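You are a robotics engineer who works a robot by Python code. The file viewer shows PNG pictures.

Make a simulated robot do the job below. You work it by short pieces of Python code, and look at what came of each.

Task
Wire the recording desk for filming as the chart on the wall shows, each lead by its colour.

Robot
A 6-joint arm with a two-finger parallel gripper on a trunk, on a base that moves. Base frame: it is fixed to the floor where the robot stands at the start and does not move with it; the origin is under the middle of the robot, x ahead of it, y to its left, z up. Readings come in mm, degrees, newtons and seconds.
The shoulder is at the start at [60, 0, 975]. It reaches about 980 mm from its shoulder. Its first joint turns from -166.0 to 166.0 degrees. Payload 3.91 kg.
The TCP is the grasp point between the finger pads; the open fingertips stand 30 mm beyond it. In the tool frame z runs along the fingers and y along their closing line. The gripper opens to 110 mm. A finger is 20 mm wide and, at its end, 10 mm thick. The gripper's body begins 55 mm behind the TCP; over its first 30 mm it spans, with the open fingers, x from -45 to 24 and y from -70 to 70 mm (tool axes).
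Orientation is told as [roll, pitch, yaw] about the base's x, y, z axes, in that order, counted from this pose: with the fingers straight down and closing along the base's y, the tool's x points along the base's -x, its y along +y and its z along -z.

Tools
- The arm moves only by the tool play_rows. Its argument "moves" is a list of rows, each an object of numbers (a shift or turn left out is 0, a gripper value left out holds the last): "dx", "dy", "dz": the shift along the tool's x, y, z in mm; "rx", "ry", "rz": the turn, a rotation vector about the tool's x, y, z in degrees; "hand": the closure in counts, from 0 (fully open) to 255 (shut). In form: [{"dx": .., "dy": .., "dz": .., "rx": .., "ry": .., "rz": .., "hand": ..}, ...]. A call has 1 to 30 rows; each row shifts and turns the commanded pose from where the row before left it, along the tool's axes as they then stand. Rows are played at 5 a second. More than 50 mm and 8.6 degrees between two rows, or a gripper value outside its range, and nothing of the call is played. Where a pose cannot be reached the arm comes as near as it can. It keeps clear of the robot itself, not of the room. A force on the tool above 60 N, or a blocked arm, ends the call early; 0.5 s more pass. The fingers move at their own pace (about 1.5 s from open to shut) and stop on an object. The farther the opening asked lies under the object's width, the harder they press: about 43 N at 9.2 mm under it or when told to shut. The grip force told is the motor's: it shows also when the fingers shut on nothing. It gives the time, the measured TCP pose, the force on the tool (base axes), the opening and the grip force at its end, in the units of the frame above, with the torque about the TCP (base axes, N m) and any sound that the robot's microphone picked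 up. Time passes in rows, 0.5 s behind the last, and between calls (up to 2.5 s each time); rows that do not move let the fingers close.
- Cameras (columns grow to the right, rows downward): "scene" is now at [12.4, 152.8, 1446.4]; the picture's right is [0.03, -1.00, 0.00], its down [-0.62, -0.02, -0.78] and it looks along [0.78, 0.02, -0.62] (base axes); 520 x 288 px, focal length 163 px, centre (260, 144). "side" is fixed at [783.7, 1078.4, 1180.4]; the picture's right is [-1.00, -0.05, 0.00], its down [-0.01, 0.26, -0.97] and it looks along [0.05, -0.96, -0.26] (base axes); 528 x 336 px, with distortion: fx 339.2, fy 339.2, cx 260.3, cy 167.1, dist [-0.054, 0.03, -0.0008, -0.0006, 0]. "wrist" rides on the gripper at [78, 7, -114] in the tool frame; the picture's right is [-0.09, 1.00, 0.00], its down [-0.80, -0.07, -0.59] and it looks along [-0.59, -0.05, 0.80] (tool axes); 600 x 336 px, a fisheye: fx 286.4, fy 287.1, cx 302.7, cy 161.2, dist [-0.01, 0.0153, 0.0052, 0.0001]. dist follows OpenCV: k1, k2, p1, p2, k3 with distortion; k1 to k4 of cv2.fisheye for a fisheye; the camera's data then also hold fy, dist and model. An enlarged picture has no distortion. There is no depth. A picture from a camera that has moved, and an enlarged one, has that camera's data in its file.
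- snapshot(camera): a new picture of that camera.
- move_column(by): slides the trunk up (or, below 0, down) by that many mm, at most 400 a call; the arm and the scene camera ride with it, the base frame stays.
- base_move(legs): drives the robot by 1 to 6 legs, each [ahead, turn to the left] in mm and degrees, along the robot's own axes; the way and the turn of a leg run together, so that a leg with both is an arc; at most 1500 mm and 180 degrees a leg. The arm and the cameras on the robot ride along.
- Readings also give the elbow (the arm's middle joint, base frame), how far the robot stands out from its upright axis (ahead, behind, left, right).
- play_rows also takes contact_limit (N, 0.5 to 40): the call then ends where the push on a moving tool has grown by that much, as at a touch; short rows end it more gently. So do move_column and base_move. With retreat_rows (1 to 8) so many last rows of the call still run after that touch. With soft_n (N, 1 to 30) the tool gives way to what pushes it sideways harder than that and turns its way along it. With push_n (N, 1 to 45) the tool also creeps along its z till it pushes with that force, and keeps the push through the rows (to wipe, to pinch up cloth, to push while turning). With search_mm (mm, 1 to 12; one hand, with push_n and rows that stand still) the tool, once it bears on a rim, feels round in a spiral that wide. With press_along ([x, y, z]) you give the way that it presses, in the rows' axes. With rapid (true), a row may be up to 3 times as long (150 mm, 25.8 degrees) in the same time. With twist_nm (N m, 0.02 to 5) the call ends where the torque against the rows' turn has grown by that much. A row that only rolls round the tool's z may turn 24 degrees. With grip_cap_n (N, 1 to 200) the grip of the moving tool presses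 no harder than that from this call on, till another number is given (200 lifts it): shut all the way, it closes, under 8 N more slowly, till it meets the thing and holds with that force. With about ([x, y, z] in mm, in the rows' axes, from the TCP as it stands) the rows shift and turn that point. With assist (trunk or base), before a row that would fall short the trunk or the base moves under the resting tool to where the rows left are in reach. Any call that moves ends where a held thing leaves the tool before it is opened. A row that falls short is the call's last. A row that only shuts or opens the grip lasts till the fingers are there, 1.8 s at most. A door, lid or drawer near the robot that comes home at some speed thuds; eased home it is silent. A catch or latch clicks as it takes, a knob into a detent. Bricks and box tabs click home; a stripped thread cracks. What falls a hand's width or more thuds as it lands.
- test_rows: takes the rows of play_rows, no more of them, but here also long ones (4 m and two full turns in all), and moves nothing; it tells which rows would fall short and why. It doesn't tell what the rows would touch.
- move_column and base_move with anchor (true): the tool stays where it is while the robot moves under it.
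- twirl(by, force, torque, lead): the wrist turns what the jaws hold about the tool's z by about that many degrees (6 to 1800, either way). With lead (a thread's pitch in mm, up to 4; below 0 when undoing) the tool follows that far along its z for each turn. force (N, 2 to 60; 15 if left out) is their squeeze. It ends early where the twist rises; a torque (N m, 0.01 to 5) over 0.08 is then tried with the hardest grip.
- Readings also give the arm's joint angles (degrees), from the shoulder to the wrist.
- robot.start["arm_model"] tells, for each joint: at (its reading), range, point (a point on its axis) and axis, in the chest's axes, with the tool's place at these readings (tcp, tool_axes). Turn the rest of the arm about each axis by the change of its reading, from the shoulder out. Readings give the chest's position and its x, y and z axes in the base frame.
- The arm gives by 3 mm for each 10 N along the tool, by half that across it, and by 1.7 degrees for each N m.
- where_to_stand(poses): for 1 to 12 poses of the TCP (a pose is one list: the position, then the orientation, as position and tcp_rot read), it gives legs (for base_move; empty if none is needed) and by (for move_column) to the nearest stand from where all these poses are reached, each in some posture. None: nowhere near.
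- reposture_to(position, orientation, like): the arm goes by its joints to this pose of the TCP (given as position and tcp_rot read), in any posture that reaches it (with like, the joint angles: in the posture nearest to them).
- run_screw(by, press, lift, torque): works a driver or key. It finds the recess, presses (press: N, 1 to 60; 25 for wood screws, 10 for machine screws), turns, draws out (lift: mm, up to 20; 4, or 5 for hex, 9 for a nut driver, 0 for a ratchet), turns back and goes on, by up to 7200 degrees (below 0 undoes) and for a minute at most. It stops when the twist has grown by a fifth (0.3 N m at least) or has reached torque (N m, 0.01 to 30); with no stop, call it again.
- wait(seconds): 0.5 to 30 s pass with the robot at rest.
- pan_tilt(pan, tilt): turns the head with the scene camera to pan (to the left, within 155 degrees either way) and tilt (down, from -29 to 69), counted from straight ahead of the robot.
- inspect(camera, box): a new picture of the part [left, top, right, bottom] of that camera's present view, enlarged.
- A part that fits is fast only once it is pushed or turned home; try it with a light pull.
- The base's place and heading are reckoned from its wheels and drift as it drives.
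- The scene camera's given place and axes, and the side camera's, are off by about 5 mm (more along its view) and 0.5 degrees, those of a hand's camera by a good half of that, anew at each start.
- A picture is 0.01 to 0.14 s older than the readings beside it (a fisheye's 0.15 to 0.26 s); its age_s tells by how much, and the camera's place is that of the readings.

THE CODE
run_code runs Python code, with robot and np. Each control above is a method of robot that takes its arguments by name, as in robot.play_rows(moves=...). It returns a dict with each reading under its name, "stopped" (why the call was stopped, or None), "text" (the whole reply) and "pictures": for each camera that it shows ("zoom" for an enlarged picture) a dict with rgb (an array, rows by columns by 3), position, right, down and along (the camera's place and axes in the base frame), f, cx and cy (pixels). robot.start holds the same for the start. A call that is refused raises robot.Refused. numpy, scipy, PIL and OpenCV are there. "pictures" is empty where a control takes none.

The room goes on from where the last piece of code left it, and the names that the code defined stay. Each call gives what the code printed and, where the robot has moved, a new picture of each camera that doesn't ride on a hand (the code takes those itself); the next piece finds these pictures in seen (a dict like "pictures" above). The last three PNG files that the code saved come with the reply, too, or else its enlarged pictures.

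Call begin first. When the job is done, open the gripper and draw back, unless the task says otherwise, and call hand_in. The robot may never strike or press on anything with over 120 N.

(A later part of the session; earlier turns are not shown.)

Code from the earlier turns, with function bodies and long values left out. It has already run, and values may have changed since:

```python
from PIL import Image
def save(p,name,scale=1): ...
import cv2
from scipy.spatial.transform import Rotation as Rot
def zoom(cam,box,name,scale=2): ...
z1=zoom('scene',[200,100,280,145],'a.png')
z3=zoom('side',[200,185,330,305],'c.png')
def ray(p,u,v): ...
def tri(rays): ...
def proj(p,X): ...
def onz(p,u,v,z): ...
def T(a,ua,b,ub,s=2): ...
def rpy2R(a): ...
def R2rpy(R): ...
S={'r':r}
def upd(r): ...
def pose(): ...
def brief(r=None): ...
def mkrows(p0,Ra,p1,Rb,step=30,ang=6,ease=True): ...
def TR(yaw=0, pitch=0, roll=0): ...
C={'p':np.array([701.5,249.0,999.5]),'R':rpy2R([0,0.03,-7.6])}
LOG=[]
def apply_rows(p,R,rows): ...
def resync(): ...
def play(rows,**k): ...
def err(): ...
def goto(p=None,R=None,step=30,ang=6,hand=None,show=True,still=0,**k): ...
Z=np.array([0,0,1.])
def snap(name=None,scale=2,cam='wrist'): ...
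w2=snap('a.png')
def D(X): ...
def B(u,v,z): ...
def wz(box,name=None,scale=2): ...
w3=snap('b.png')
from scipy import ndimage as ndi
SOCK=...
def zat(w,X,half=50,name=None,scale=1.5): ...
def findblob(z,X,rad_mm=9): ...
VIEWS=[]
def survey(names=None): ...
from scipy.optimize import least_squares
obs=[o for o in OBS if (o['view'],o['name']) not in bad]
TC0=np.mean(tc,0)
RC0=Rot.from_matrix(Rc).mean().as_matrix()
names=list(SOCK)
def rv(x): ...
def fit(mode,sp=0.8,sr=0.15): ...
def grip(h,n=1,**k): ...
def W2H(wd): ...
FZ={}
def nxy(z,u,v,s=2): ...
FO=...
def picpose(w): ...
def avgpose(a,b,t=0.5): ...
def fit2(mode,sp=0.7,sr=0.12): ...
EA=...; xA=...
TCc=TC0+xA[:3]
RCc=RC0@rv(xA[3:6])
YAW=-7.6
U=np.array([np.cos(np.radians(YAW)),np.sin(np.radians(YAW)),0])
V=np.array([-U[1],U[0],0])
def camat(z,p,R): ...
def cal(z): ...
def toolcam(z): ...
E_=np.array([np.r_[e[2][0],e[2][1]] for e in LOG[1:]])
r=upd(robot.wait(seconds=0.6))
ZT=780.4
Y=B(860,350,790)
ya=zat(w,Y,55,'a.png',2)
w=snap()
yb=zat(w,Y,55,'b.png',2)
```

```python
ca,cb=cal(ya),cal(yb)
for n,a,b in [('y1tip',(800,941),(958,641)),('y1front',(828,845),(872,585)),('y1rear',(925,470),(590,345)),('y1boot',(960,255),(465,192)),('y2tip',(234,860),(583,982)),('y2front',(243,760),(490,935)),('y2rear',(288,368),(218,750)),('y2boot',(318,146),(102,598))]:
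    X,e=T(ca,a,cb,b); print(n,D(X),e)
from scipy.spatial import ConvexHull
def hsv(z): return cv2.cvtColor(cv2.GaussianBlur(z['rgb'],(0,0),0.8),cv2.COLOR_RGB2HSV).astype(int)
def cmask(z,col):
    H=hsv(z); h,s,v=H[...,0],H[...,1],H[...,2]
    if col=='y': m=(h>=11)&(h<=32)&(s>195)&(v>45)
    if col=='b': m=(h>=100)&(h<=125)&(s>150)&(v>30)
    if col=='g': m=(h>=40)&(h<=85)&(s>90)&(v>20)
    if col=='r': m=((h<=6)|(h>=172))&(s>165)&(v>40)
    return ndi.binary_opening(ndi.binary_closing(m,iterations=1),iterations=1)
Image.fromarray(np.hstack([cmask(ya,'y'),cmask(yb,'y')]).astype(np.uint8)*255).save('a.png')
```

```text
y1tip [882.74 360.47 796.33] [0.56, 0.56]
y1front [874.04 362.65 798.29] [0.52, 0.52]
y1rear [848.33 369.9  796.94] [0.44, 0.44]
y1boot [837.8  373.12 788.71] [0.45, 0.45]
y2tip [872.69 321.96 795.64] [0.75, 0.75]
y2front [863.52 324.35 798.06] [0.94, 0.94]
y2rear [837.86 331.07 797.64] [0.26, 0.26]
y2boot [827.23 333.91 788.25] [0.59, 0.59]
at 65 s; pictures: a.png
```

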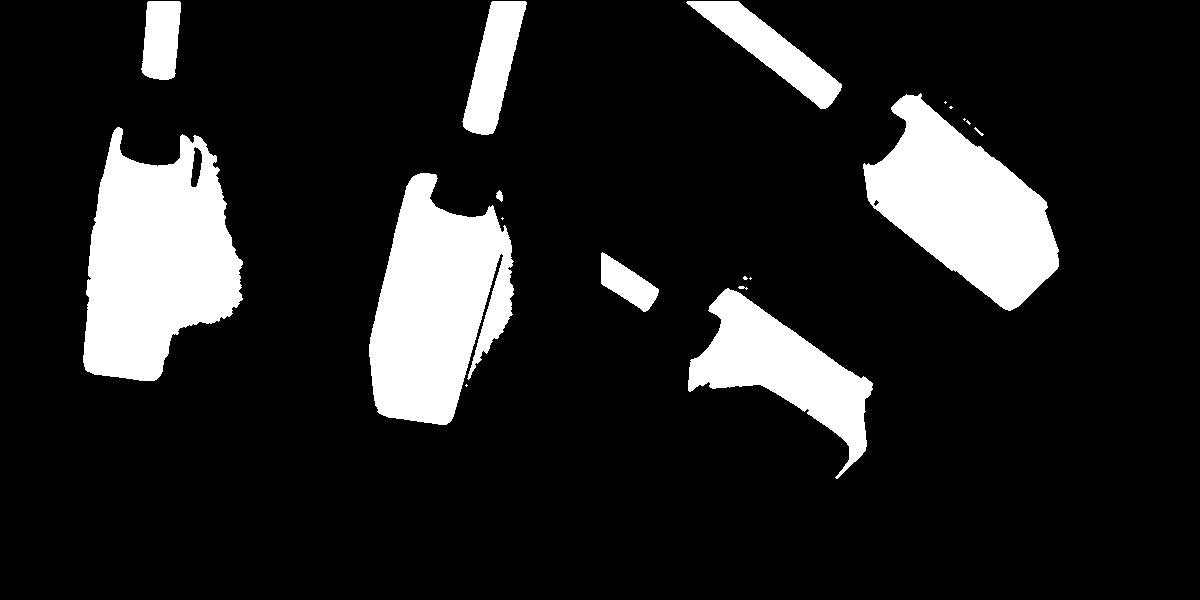

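```python
# plug frame: x toward tip, y along the wide side, z along the thin side; origin body centre
_d=np.array([v for v in np.random.RandomState(0).randn(400,3)]); _d/=np.linalg.norm(_d,axis=1)[:,None]
def body_pts(m):
    if m['kind']=='flat':
        h=np.array([m['L'],m['W'],m['T']])/2-m['r']; return np.sign(_d)*h+_d*m['r']
    a=np.linspace(0,2*np.pi,36,endpoint=False); R=m['W']/2
    return np.array([[x,(R-k)*np.cos(t),(R-k)*np.sin(t)] for x,k in((m['L']/2,m['r']),(m['L']/2-m['r'],0),(-m['L']/2+m['r'],0),(-m['L']/2,m['r'])) for t in a])
def shell_pts(m):
    x0=m['L']/2;x1=x0+m['sl'];c=m['ch']
    if m['kind']=='flat':
        return np.array([[x,sy*(m['sw']/2-ky),sz*(m['st']/2-k)] for x,k,ky in((x0,0,0),(x1-c,0,0),(x1,c,m.get('chy',c))) for sy in(-1,1) for sz in(-1,1)])
    a=np.linspace(0,2*np.pi,16,endpoint=False)
    return np.array([[x,(m['sw']/2-k)*np.cos(t),(m['sw']/2-k)*np.sin(t)] for x,k in((x0,0),(x1-c,0),(x1,c)) for t in a])
def pj(c,P,s=2):
    d=np.atleast_2d(P)-c['position']; z=d@c['along']
    return s*np.c_[c['cx']+c['f']*(d@c['right'])/z,c['cy']+c['f']*(d@c['down'])/z]
def hull(q): return q[ConvexHull(q).vertices]
def sdist(q,pts):
    eq=ConvexHull(q).equations; return (np.asarray(pts,float)@eq[:,:2].T+eq[:,2]).max(1)
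def overlay(c,items,name,s=2,pts=()):
    im=np.ascontiguousarray(np.array(Image.fromarray(c['rgb']).resize((int(c['rgb'].shape[1]*s),int(c['rgb'].shape[0]*s)),Image.LANCZOS)))
    for m,p,R in items:
        for P,col in((body_pts(m),(255,255,255)),(shell_pts(m),(0,255,255))):
            cv2.polylines(im,[np.round(hull(pj(c,P@R.T+p,s))*8).astype(np.int32)],True,col,1,cv2.LINE_AA,3)
    for X in pts:
        q=pj(c,X,s)[0]; cv2.drawMarker(im,(int(q[0]),int(q[1])),(255,0,255),cv2.MARKER_CROSS,14,1)
    Image.fromarray(im).save(name)
def PR(yaw,roll=0,pitch=0): return Rot.from_euler('ZYX',[YAW+yaw,pitch,roll],degrees=True).as_matrix()
HD=dict(kind='flat',L=28,W=19,T=10.5,r=1.5,sl=9,sw=14,st=4.5,ch=1.3)
data={'y1':[(ca,[(845,351),(812,400),(775,560),(741,692),(748,780),(760,828),(810,845),(880,855),(912,838),(960,660),(1005,505),(995,440)],[(770,915),(779,880),(835,918),(845,880),(783,940),(808,943)]),
            (cb,[(620,192),(650,212),(760,298),(878,392),(900,455),(921,525),(880,577),(820,624),(700,528),(545,407),(534,350),(596,210)],[(890,628),(918,649),(950,650),(969,630),(962,598),(945,555)])],
      'y2':[(ca,[(232,260),(210,320),(195,400),(178,570),(163,720),(190,753),(300,768),(328,745),(360,500),(386,295),(375,275)],[(202,835),(205,790),(268,840),(274,790),(219,860),(244,862)]),
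            (cb,[(262,581),(300,603),(420,688),(520,760),(529,830),(534,890),(500,940),(450,975),(320,892),(178,790),(177,740),(235,603)],[(520,973),(548,992),(577,991),(592,974),(585,910),(574,853),(550,838)])]}
def f(x):
    m=dict(HD); m['L'],m['W'],m['T'],m['r'],m['sl'],m['sw'],m['st']=x[:7]; res=[]
    for i,k in enumerate(data):
        u,v,yw=x[7+3*i:10+3*i]; p=B(u,v,x[13]+m['W']/2); R=PR(yw,90)
        for j,(c,bp,sp) in enumerate(data[k]):
            pp=p+(x[14:17] if j else 0)
            res+=list(sdist(pj(c,body_pts(m)@R.T+pp),bp))+list(sdist(pj(c,shell_pts(m)@R.T+pp),sp))
    return np.r_[res,x[14:17]/1.0*1.5,(x[13]-ZT)/0.7*1.5]
s=least_squares(f,[28,19,10.5,1.5,9,14,4.5,861,366,-15,851,328,-15,ZT,0,0,0],loss='soft_l1',f_scale=2); print(s.x,np.std(s.fun))
HD['L'],HD['W'],HD['T'],HD['r'],HD['sl'],HD['sw'],HD['st']=s.x[:7]
it=[(HD,B(*s.x[7+3*i:9+3*i],s.x[13]+HD['W']/2),PR(s.x[9+3*i],90)) for i in range(2)]
overlay(ca,it,'a.png'); overlay(cb,[(m,p+s.x[14:17],R) for m,p,R in it],'b.png')
```

```text
[ 28.11  19.9   10.97   2.04   8.98  15.58   4.   860.99 366.15 -15.79 850.6  327.64 -15.03 780.35  -0.41   0.65  -1.35] 2.4339780706109413
at 65 s; pictures: a.png, b.png
```

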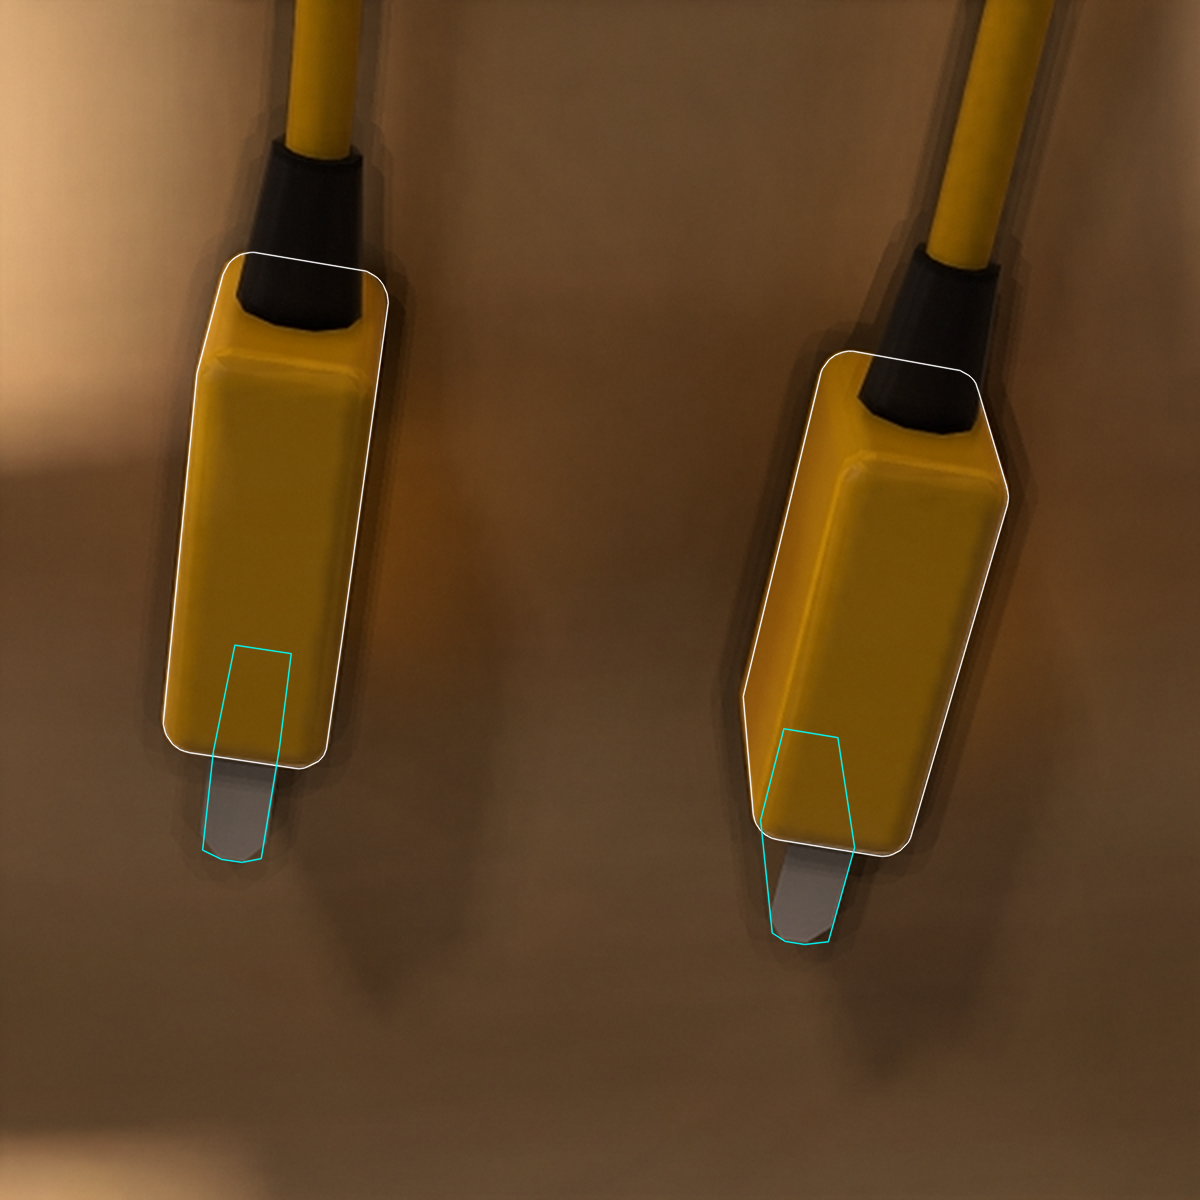

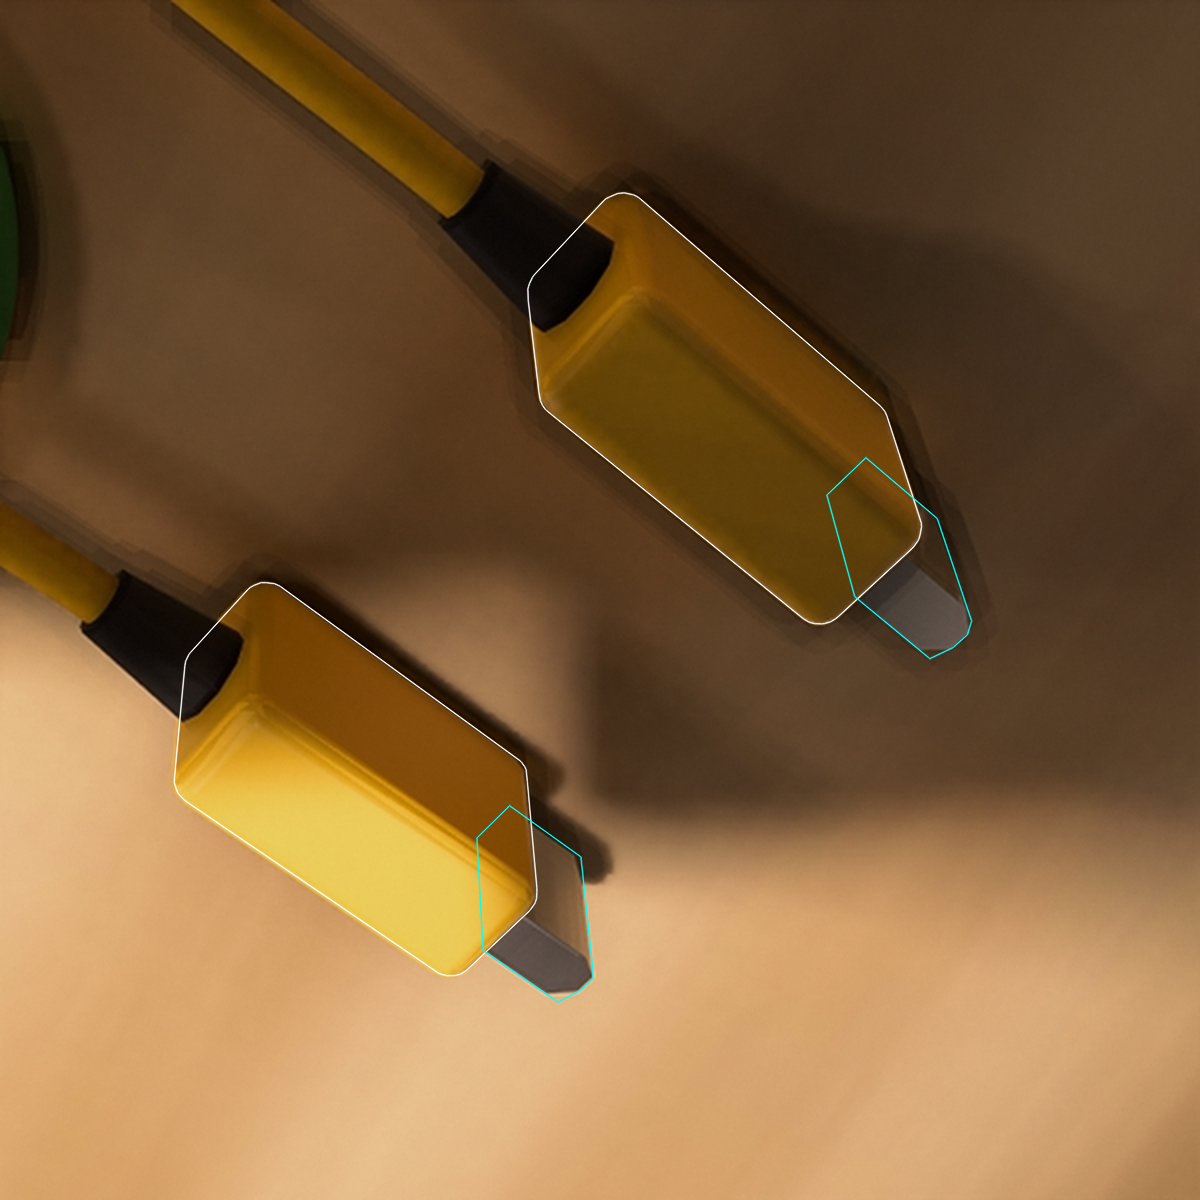

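```python
HD=dict(kind='flat',L=28,W=20,T=11,r=1.9,sl=9,sw=14,st=4.5,ch=1.4,chy=0.3)
def path(ps,R=None,**k):
    rows=[];p0,Ra=C['p'],C['R']
    st=k.pop('step',30)
    for p in ps:
        rows+=mkrows(p0,Ra,np.array(p,float),Ra,st,6); p0=np.array(p,float)
    return play(rows+[dict(dx=0)],**k)
P1=B(861,366.2,0); yw=-15.8; Rt=TR(yw,0); side=Rt[:,1]
goto(P1+side*21.5+Z*860,Rt,hand=W2H(60),still=2)
goto(P1+side*21.5+Z*(ZT+30+15.5),step=10,still=3)
w=snap('a.png'); z=zat(w,P1+Z*790,50,'b.png',1.5)
```

```text
t 67.5 p [908.9, 269.6, 859.9] rot [-0.1, 0.2, -23.6] F [0.5, 0.9, 0.8] T [-0.02, 0.01, 0.01] w 60.0 g 0.0 j [-5.7, 23.9, 0.0, 97.6, 0.0, 58.8, 22.0]  
   | mean force: [-0.22, -0.01, -0.39]
   | joints allow a turn about the tool's z of: [150.0, -190.0]
   err [-1.51  0.76 -0.1 ] [-0.01  0.22 -0.2 ]
t 69.0 p [909.0, 268.2, 826.5] rot [-0.1, 0.2, -23.7] F [0.6, 0.2, -0.4] T [0.01, 0.0, -0.03] w 60.0 g 0.1 j [-5.7, 26.0, 0.0, 100.0, 0.0, 54.2, 22.1]  
   | mean force: [0.21, 0.36, -0.1]
   | joints allow a turn about the tool's z of: [150.0, -190.0]
   err [-1.41 -0.64  0.6 ] [-0.01  0.22 -0.3 ]
at 69 s; pictures: scene, side, a.png, b.png
```

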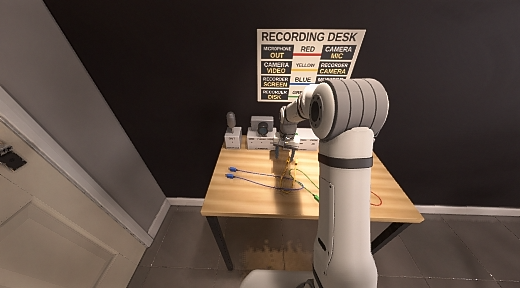

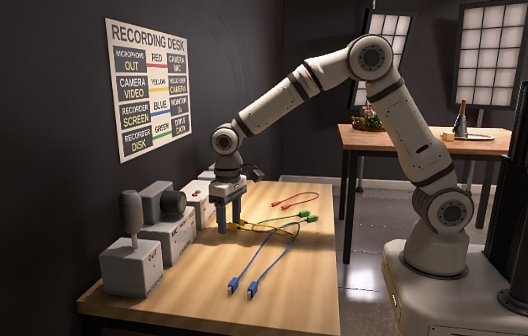

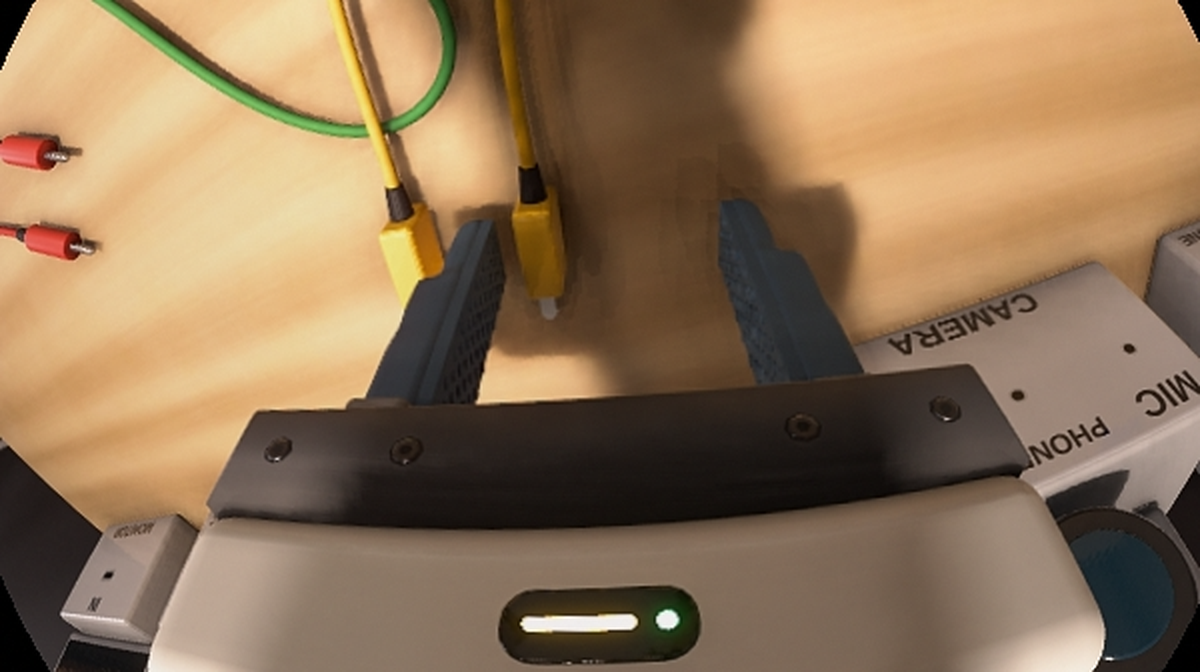

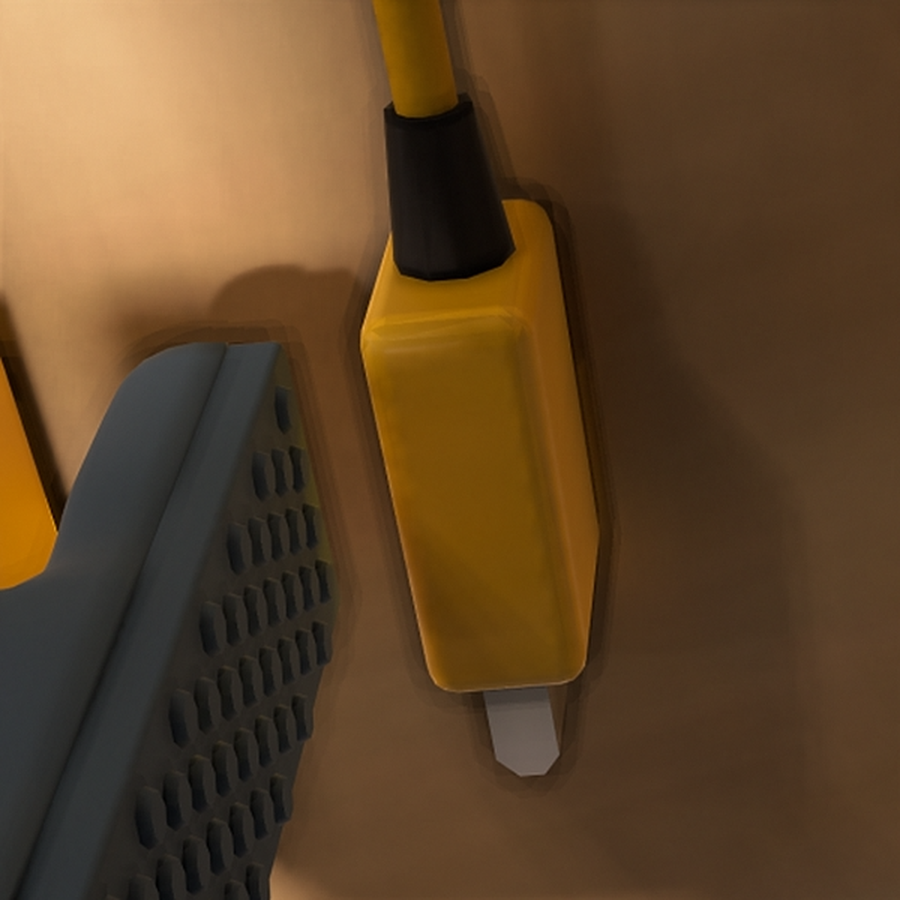

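```python
def edgefit(c,m,p,R,free='xyzrpw',iters=(14,9,6,4,3),prior=(2,3),skip=None,shell=True,verbose=True):
    # free: which of world/tool-frame shifts (x,y,z) and plug-frame turns (r,p,w) may change
    lab=cv2.cvtColor(cv2.GaussianBlur(c['rgb'],(0,0),0.9),cv2.COLOR_RGB2LAB).astype(float); lab[...,1:]*=2.0
    idx=['xyzrpw'.index(k) for k in free]; x=np.zeros(6); Pb,Ps=body_pts(m),shell_pts(m)
    def ps(x): return p+x[:3],R@rv(x[3:])
    def samp(Q): return np.stack([ndi.map_coordinates(lab[...,k],[Q[...,1]-0.5,Q[...,0]-0.5],order=1,mode='nearest') for k in range(3)],-1)
    for rng in iters:
        pp,RR=ps(x); qb=pj(c,Pb@RR.T+pp,1); qs=pj(c,Ps@RR.T+pp,1); sets=[]
        boot=pj(c,np.array([[-m['L']/2-t,4.3*np.cos(a),4.3*np.sin(a)] for t in(0,11) for a in np.linspace(0,6.28,12)])@RR.T+pp,1)
        for k,q in enumerate((qb,qs) if shell else (qb,)):
            H=hull(q); pts=[];ns=[]
            Ls=np.linalg.norm(np.roll(H,-1,0)-H,axis=1); cum=np.r_[0,np.cumsum(Ls)]
            for t in np.arange(0,cum[-1],4.0):
                i=np.searchsorted(cum,t,'right')-1; d=(H[(i+1)%len(H)]-H[i])/Ls[i]; pts.append(H[i]+d*(t-cum[i])); ns.append([d[1],-d[0]])
            pts=np.array(pts);ns=np.array(ns)
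            ok=(pts>3).all(1)&(pts<c['rgb'].shape[0]-3).all(1)
            ok&=(sdist(boot,pts)>3) if k==0 else (sdist(qb,pts)>5)
            if skip is not None:
                for sk in skip: ok&=sdist(sk,pts)>2
            pts,ns=pts[ok],ns[ok]
            if len(pts)==0: sets.append(np.zeros((0,2))); continue
            ts=np.arange(-rng,rng+0.01,0.5); Q=pts[:,None]+ts[None,:,None]*ns[:,None]
            g=np.linalg.norm(samp(Q+ns[:,None]*1.0)-samp(Q-ns[:,None]*1.0),axis=-1)*np.exp(-(ts/rng)**2*0.5)
            j=g.argmax(1); good=g.max(1)>5
            sets.append(Q[np.arange(len(Q)),j][good])
        def f(y):
            xx=x.copy(); xx[idx]=y; pp,RR=ps(xx); r=[sdist(pj(c,P@RR.T+pp,1),s_) for P,s_ in zip((Pb,Ps),sets) if len(s_)]
            return np.r_[np.concatenate(r),2*xx[:3]/prior[0],2*xx[3:]/prior[1]]
        s=least_squares(f,x[idx],loss='cauchy',f_scale=max(0.6,rng/6),diff_step=None,x_scale=1.0); x[idx]=s.x
    if verbose: print('  fit dx',x,'n',[len(a) for a in sets],'med',round(float(np.median(np.abs(s.fun))),2))
    return ps(x)
def finger_hulls(c_tool,wd):
    return [pj(c_tool,np.array([[x,sg*(wd/2+y),zz] for x in(-10.3,10.3) for y,zz in((0,30.3),(11,30.3),(0,-50),(16,-50),(16,9))]),1) for sg in(-1,1)]
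def w2t(p,R,pose_=None):
    tp,tR=pose_ or (C['p'],C['R']); return tR.T@(p-tp),tR.T@R
def t2w(p,R,pose_=None):
    tp,tR=pose_ or (C['p'],C['R']); return tp+tR@p,tR@R
ct=toolcam(z); p,R=w2t(P1+Z*(ZT+10),PR(yw,90))
p,R=edgefit(ct,HD,p,R); print(p); overlay(ct,[(HD,p,R)],'a.png',1.5)
gap=p[1]-5.5+30; print('gap',gap,'fingertip height',p[2]+10-29.8)
p0=C['p'].copy()
r=path([p0+side*(gap+a)+Z*b for a,b in((0,0),(3,1.4),(6,2.2),(9,2.5),(13,2.5))],step=1.5); brief(r)
w=snap(); z=zat(w,P1+side*8+Z*790,55,'b.png',1.5)
```

```text
fit dx [-1.85  1.43 -0.02 -0.26  0.07 -0.43] n [182, 35] med 0.02
[ -1.85 -20.07  35.48]
gap 4.428723248287305 fingertip height 15.684369985449425
t 72.3 p [917.8, 285.7, 828.0] rot [-0.1, 0.2, -23.7] F [-0.1, 0.0, -0.5] T [0.0, 0.0, -0.01] w 60.0 g 0.1 j [-7.4, 26.9, 0.0, 98.2, 0.0, 55.2, 23.8]  
   | joints allow a turn about the tool's z of: [140.0, -190.0]
at 72 s; pictures: scene, side, a.png, b.png
```

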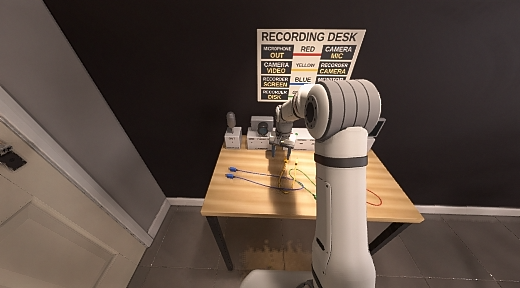

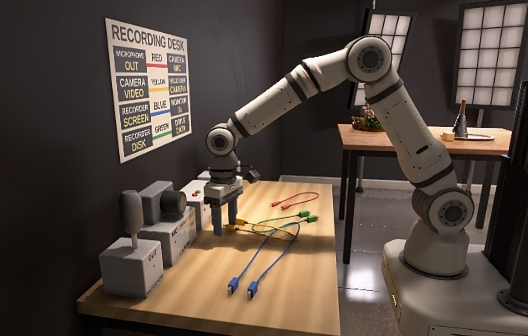

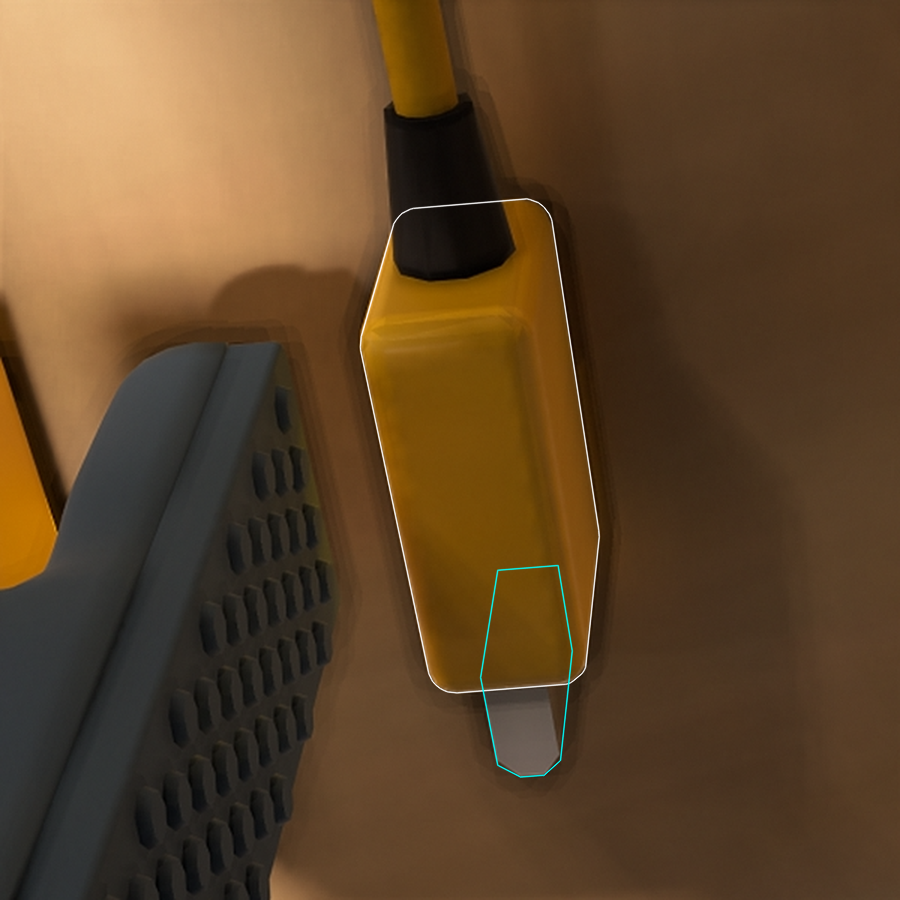

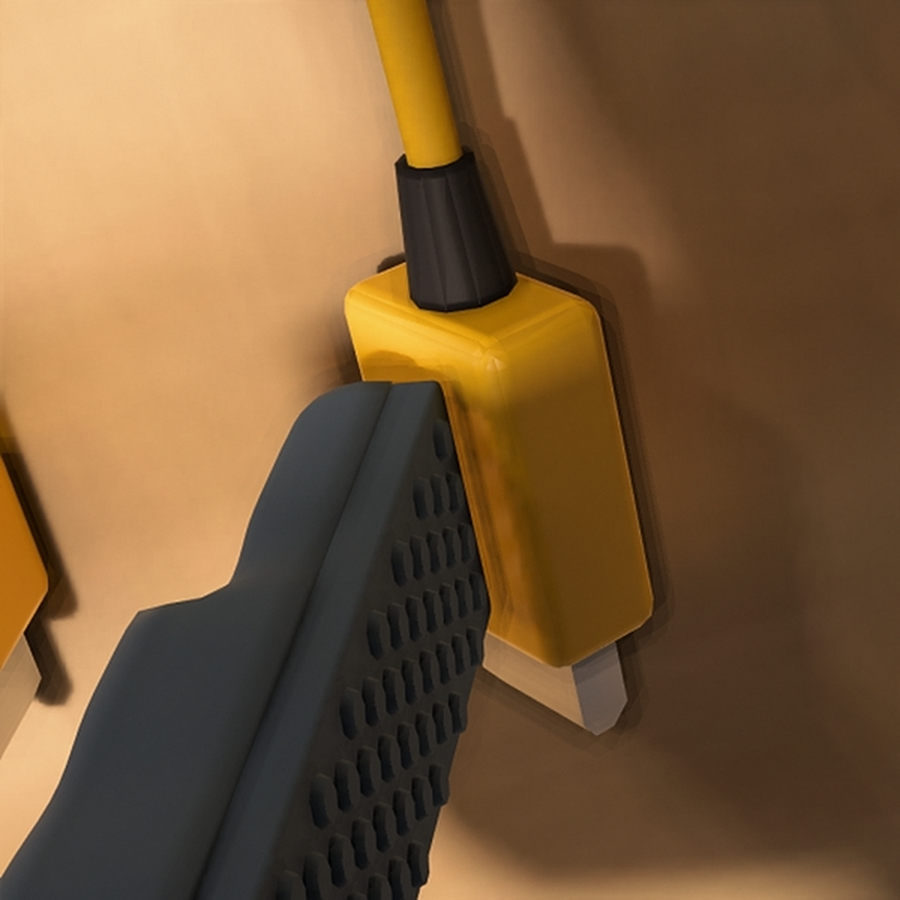

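```python
r=path([p0+side*(gap+a)+Z*b for a,b in((16,1.7),(19,0.3),(22,-1.7),(24,-3.2))],step=1.5); brief(r)
w=snap('a.png'); z=zat(w,P1+side*14+Z*786,55,'b.png',1.5)
```

```text
t 75.0 p [920.5, 293.1, 820.6] rot [-0.1, 0.2, -23.7] F [0.4, -0.8, -0.3] T [-0.02, 0.0, -0.01] w 60.0 g 0.1 j [-8.5, 27.8, 0.0, 97.7, 0.0, 54.7, 24.8]  
   | joints allow a turn about the tool's z of: [140.0, -190.0]
at 75 s; pictures: scene, side, a.png, b.png
```

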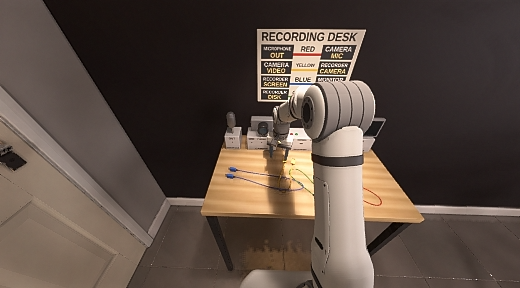

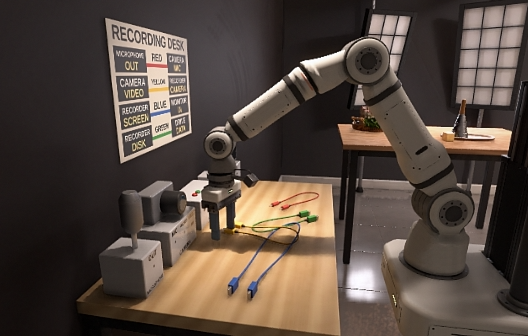

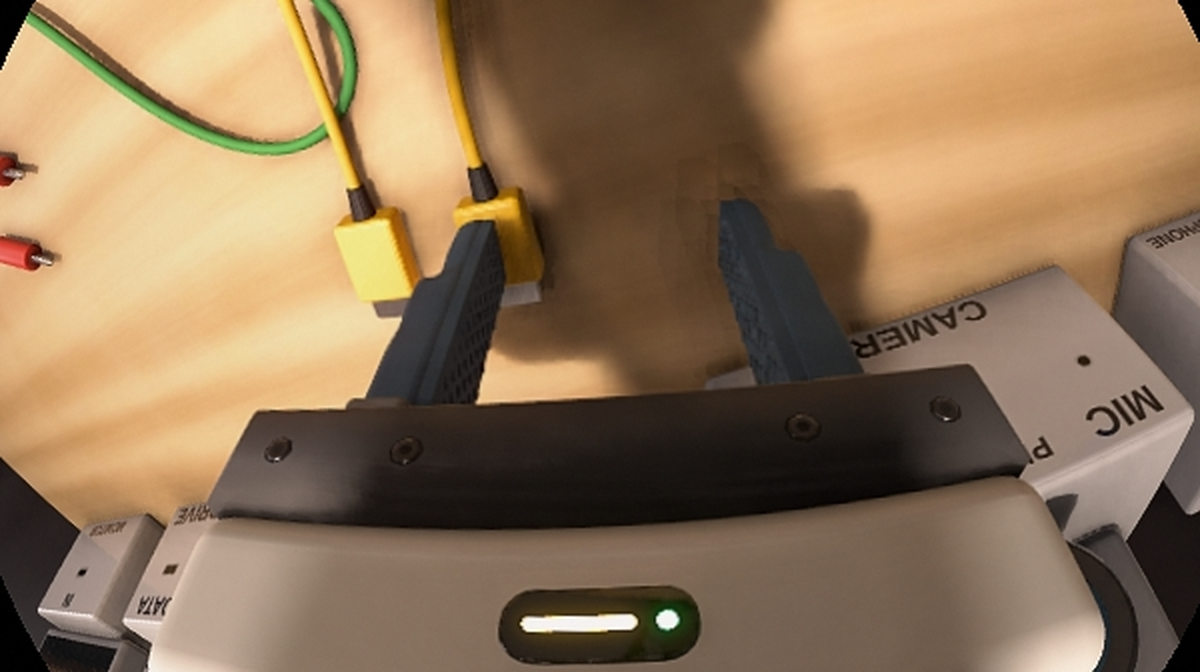

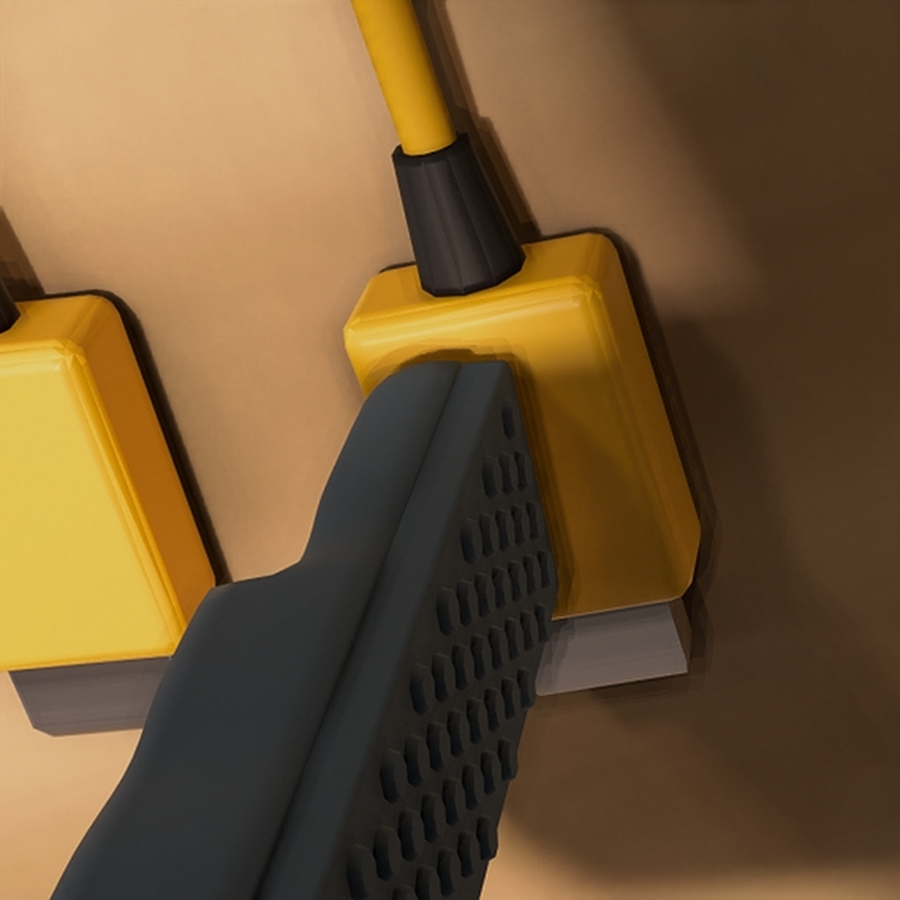

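```python
goto(C['p']+Z*10,step=3,show=False)
goto(B(845,365,860),TR(-10,0),hand=W2H(80),still=4)
w=snap('a.png'); z=zat(w,B(858,362,786),55,'b.png',2)
zs=zoom('side',[200,185,330,305],'c.png')
```

```text
t 77.6 p [885.0, 250.3, 859.2] rot [0.0, 0.0, -17.9] F [0.1, 1.0, 0.1] T [-0.02, -0.06, 0.01] w 80.1 g 0.1 j [-3.4, 20.6, 0.0, 102.7, 0.0, 56.6, 13.9]  
   | mean force: [0.16, 0.15, -0.24]
   | joints allow a turn about the tool's z of: [150.0, -180.0]
   err [-0.85  0.26 -0.8 ] [ 0.   0.  -0.3]
at 78 s; pictures: scene, side, a.png, b.png, c.png
```

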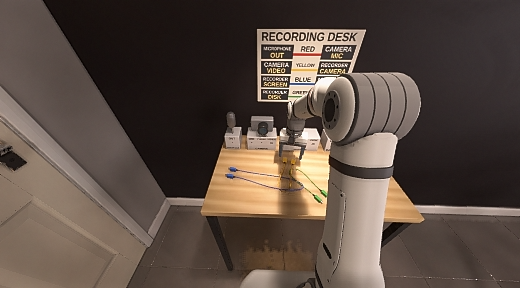

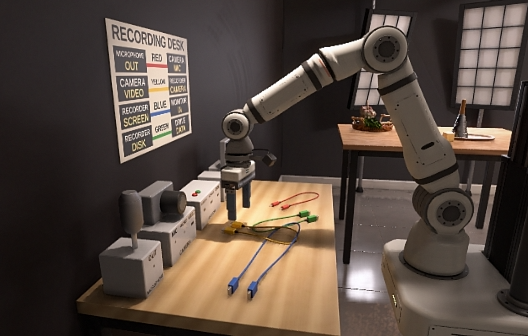

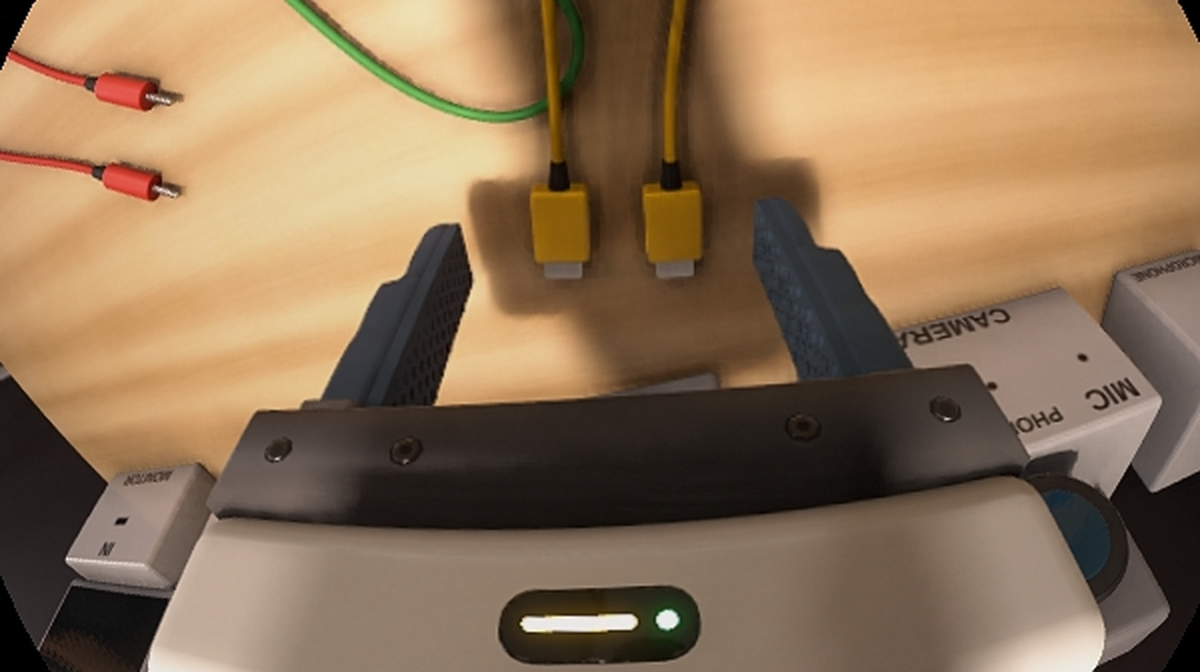

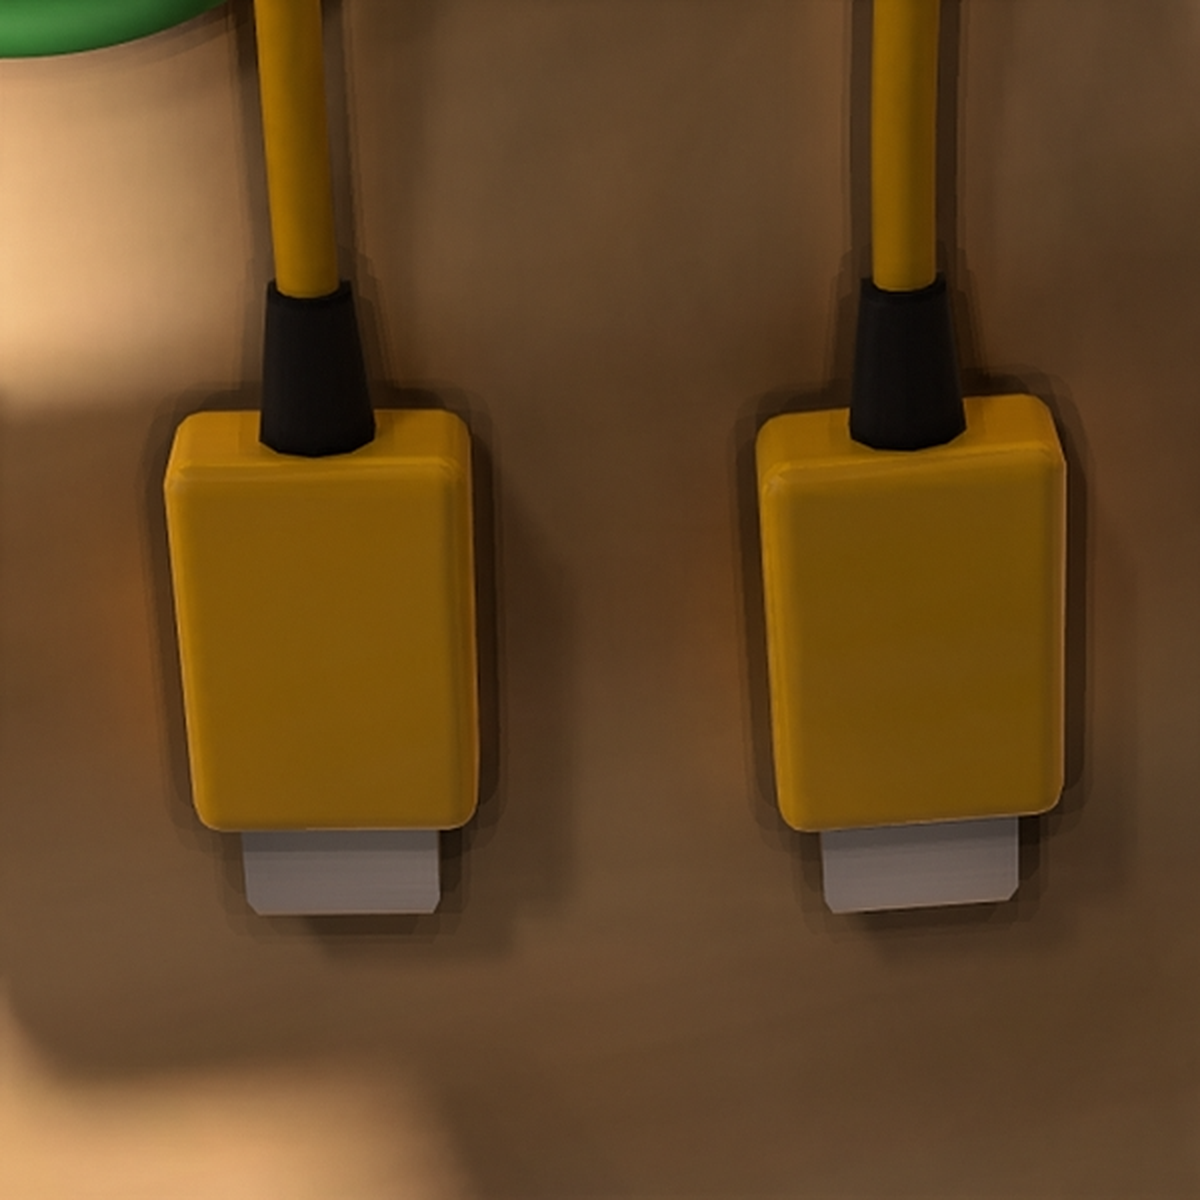

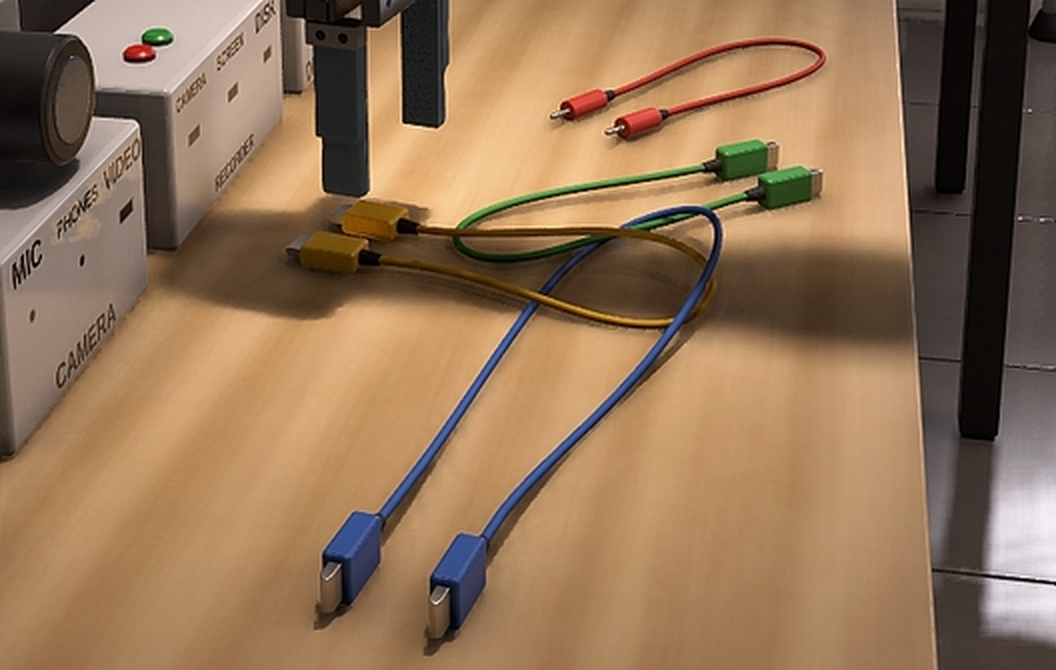

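```python
def plugguess(c,rear,front,zc,roll=0,s=2,top=0):
    a=onz(c,rear[0]/s,rear[1]/s,zc+top); b=onz(c,front[0]/s,front[1]/s,zc+top)
    d=D(b-a); yw=np.degrees(np.arctan2(d[1],d[0])); p=(a+b)/2; p[2]=zc
    return p,PR(yw,roll)
def desc(p,R):
    e=Rot.from_matrix(R).as_euler('ZYX',degrees=True); e[0]-=YAW
    return 'uvz %s yaw,pitch,roll %s'%(D(p),e)
c=cal(z); it=[]
for rear,front in(((912,460),(925,825)),((315,465),(337,830))):
    p,R=plugguess(c,rear,front,ZT+5.5,top=5.5); p,R=edgefit(c,HD,p,R); print(desc(p,R)); it.append((HD,p,R))
overlay(c,it,'a.png',1.5); Y1=it[0][1:]; Y2=it[1][1:]
lens,e=T(z1,(433,192),z3,(68,103)); ph,_=T(z1,(435,308),z3,(82,261)); print('lens front rel PHONES',D(lens-ph),e)
wl=tri([ray(cal(w3),1035/2,385/2),ray(cal(w),1072/2,540/2)]); print(D(wl[0]),wl[1])
cw3=cal(w3);cw2=cal(w2)
for a,b in(((77,393),(100,374)),((68,535),(72,501))): X,e=T(cw3,a,cw2,b); print('monitor corner',D(X),e)
X,e=T(cw3,(822,337),cw2,(773,308)); print('recorder top front',D(X),e)
```

```text
fit dx [ 0.97 -0.11 -1.06 -0.07 -0.35 -0.63] n [155, 41] med 0.02
uvz [865.05 381.98 784.84] yaw,pitch,roll [-10.07  -0.35  -0.07]
  fit dx [ 0.82 -0.63 -0.92  0.01 -0.44  0.08] n [154, 42] med 0.05
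uvz [854.75 342.92 784.98] yaw,pitch,roll [-14.95  -0.44   0.01]
lens front rel PHONES [ 4.2  -5.04 69.11] [5.56, 5.56]
[953.05 501.66 898.47] [1.24, 1.24]
monitor corner [966.62 -81.11 868.09] [0.02, 0.02]
monitor corner [966.86 -77.13 965.74] [0.19, 0.19]
recorder top front [946.68 384.84 864.49] [0.41, 0.41]
at 78 s; pictures: a.png
```

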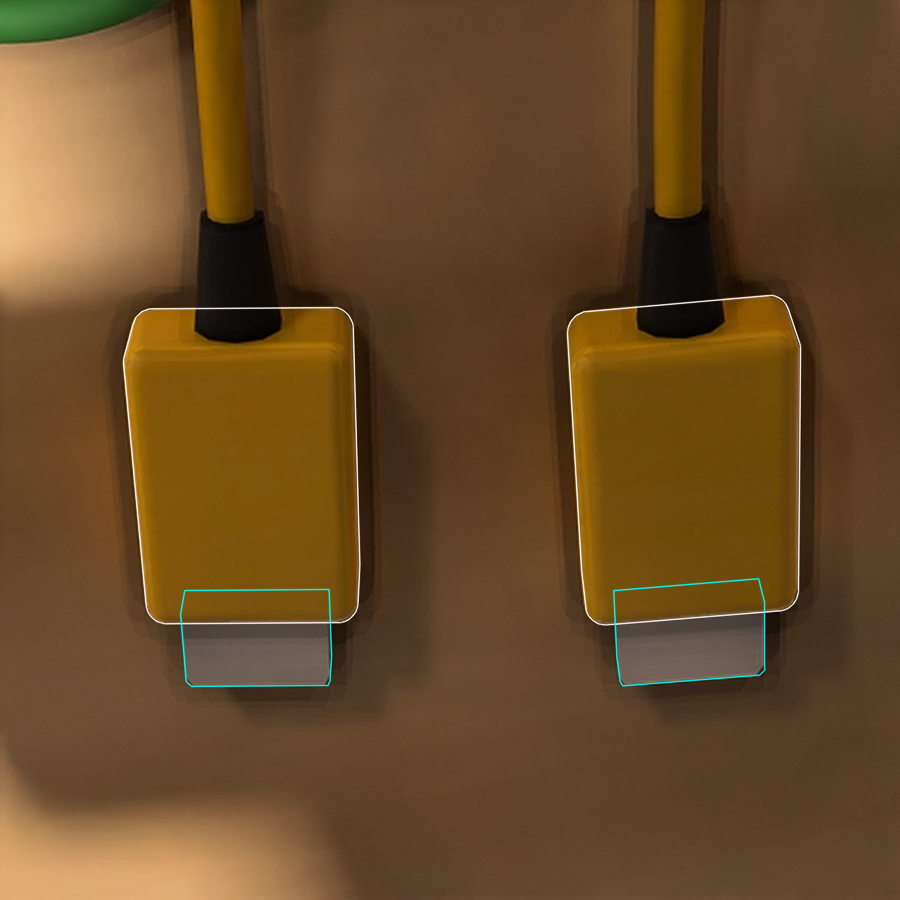

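```python
def backproj(c,px,X,n):
    d=(px[:,0:1]-c['cx'])/c['f']*c['right']+(px[:,1:2]-c['cy'])/c['f']*c['down']+c['along']
    t=((X-c['position'])@n)/(d@n); return c['position']+d*t[:,None]
sz={}
for o in obs:
    w_=VIEWS[o['view']]; p,R=avgpose(picpose(w_),w_['M']); e=EA[o['view']]
    c=camat(o['z'],p+e[:3],rv(e[3:])@R); P=backproj(c,o['b'][4],SOCK[o['name']],U)
    k=16 if o['name'] in('MIC','OUT','PHONES') else 12
    sz.setdefault(o['name'],[]).append([np.sqrt(k*np.var(P@V)),np.sqrt(k*np.var(P[:,2]))])
for n,v in sz.items(): print(n,np.median(v,0),np.std(v,0),len(v))
PITCH=20
def yawof(R): 
    d=D(R[:,0]); return np.degrees(np.arctan2(d[1],d[0]))
def grasp_pose(p,R,m,pitch=PITCH,back=1.0,clear=1.0):
    Rt=TR(yawof(R),pitch); ax=R[:,0].copy(); ax[2]=0; ax/=np.linalg.norm(ax)
    tip=p-back*ax; tip[2]=p[2]-m['T']/2+clear+10*np.sin(np.radians(pitch))
    return tip-Rt[:,2]*29.8,Rt
def look_plug(m,p,R,wd=None,name='a.png',half=50,guess_tool=False,**k):
    # p,R: guess in the commanded frame (or tool frame); returns the fit in the tool frame
    pt,Rt=(p,R) if guess_tool else w2t(p,R)
    w=snap(); z=zat(toolcam(w),pt+Rt[:,0]*4,half); ct=toolcam(z)
    pt,Rt=edgefit(ct,m,pt,Rt,skip=finger_hulls(ct,S['r']['width']),**k)
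    if name: overlay(ct,[(m,pt,Rt)],name,1.5)
    return pt,Rt,z
Y1=(Y1[0]+Z*(ZT+5.5-Y1[0][2]),PR(yawof(Y1[1])))
gp,gR=grasp_pose(*Y1,HD)
goto(gp+Z*25,gR,hand=W2H(29),still=4)
pt,Rt,z=look_plug(HD,*Y1); Y1=t2w(pt,Rt); print(desc(*Y1))
```

```text
DATA [13.26  5.74] [0.08 0.04] 5
DISK [13.35  5.78] [0.12 0.06] 5
SCREEN [15.25  5.77] [1.73 0.24] 3
CAMERA [15.25  5.77] [0.03 0.01] 4
VIDEO [15.23  5.76] [0.03 0.02] 6
IN [15.31  5.78] [0.03 0.  ] 2
PHONES [4.69 4.54] [0.04 0.04] 6
MIC [4.69 4.54] [0.03 0.05] 6
OUT [4.68 4.53] [0.02 0.02] 4
t 79.3 p [897.5, 267.5, 836.5] rot [0.1, -20.0, -18.1] F [0.6, 0.3, 0.0] T [-0.02, 0.02, 0.02] w 28.6 g 0.1 j [-7.8, 16.6, 0.0, 115.2, -12.4, 29.7, 28.4]  
   | mean force: [0.23, -0.18, -0.07]
   | joints allow a turn about the tool's z of: [140.0, -200.0]
   err [ 0.19 -0.11 -1.32] [ 0.09 -0.03 -0.39]
  fit dx [ 0.02  0.77 -0.76  0.43  0.42  0.41] n [189, 42] med 0.48
uvz [864.91 382.78 786.61] yaw,pitch,roll [-9.66  0.42  0.43]
at 79 s; pictures: scene, side, a.png
```

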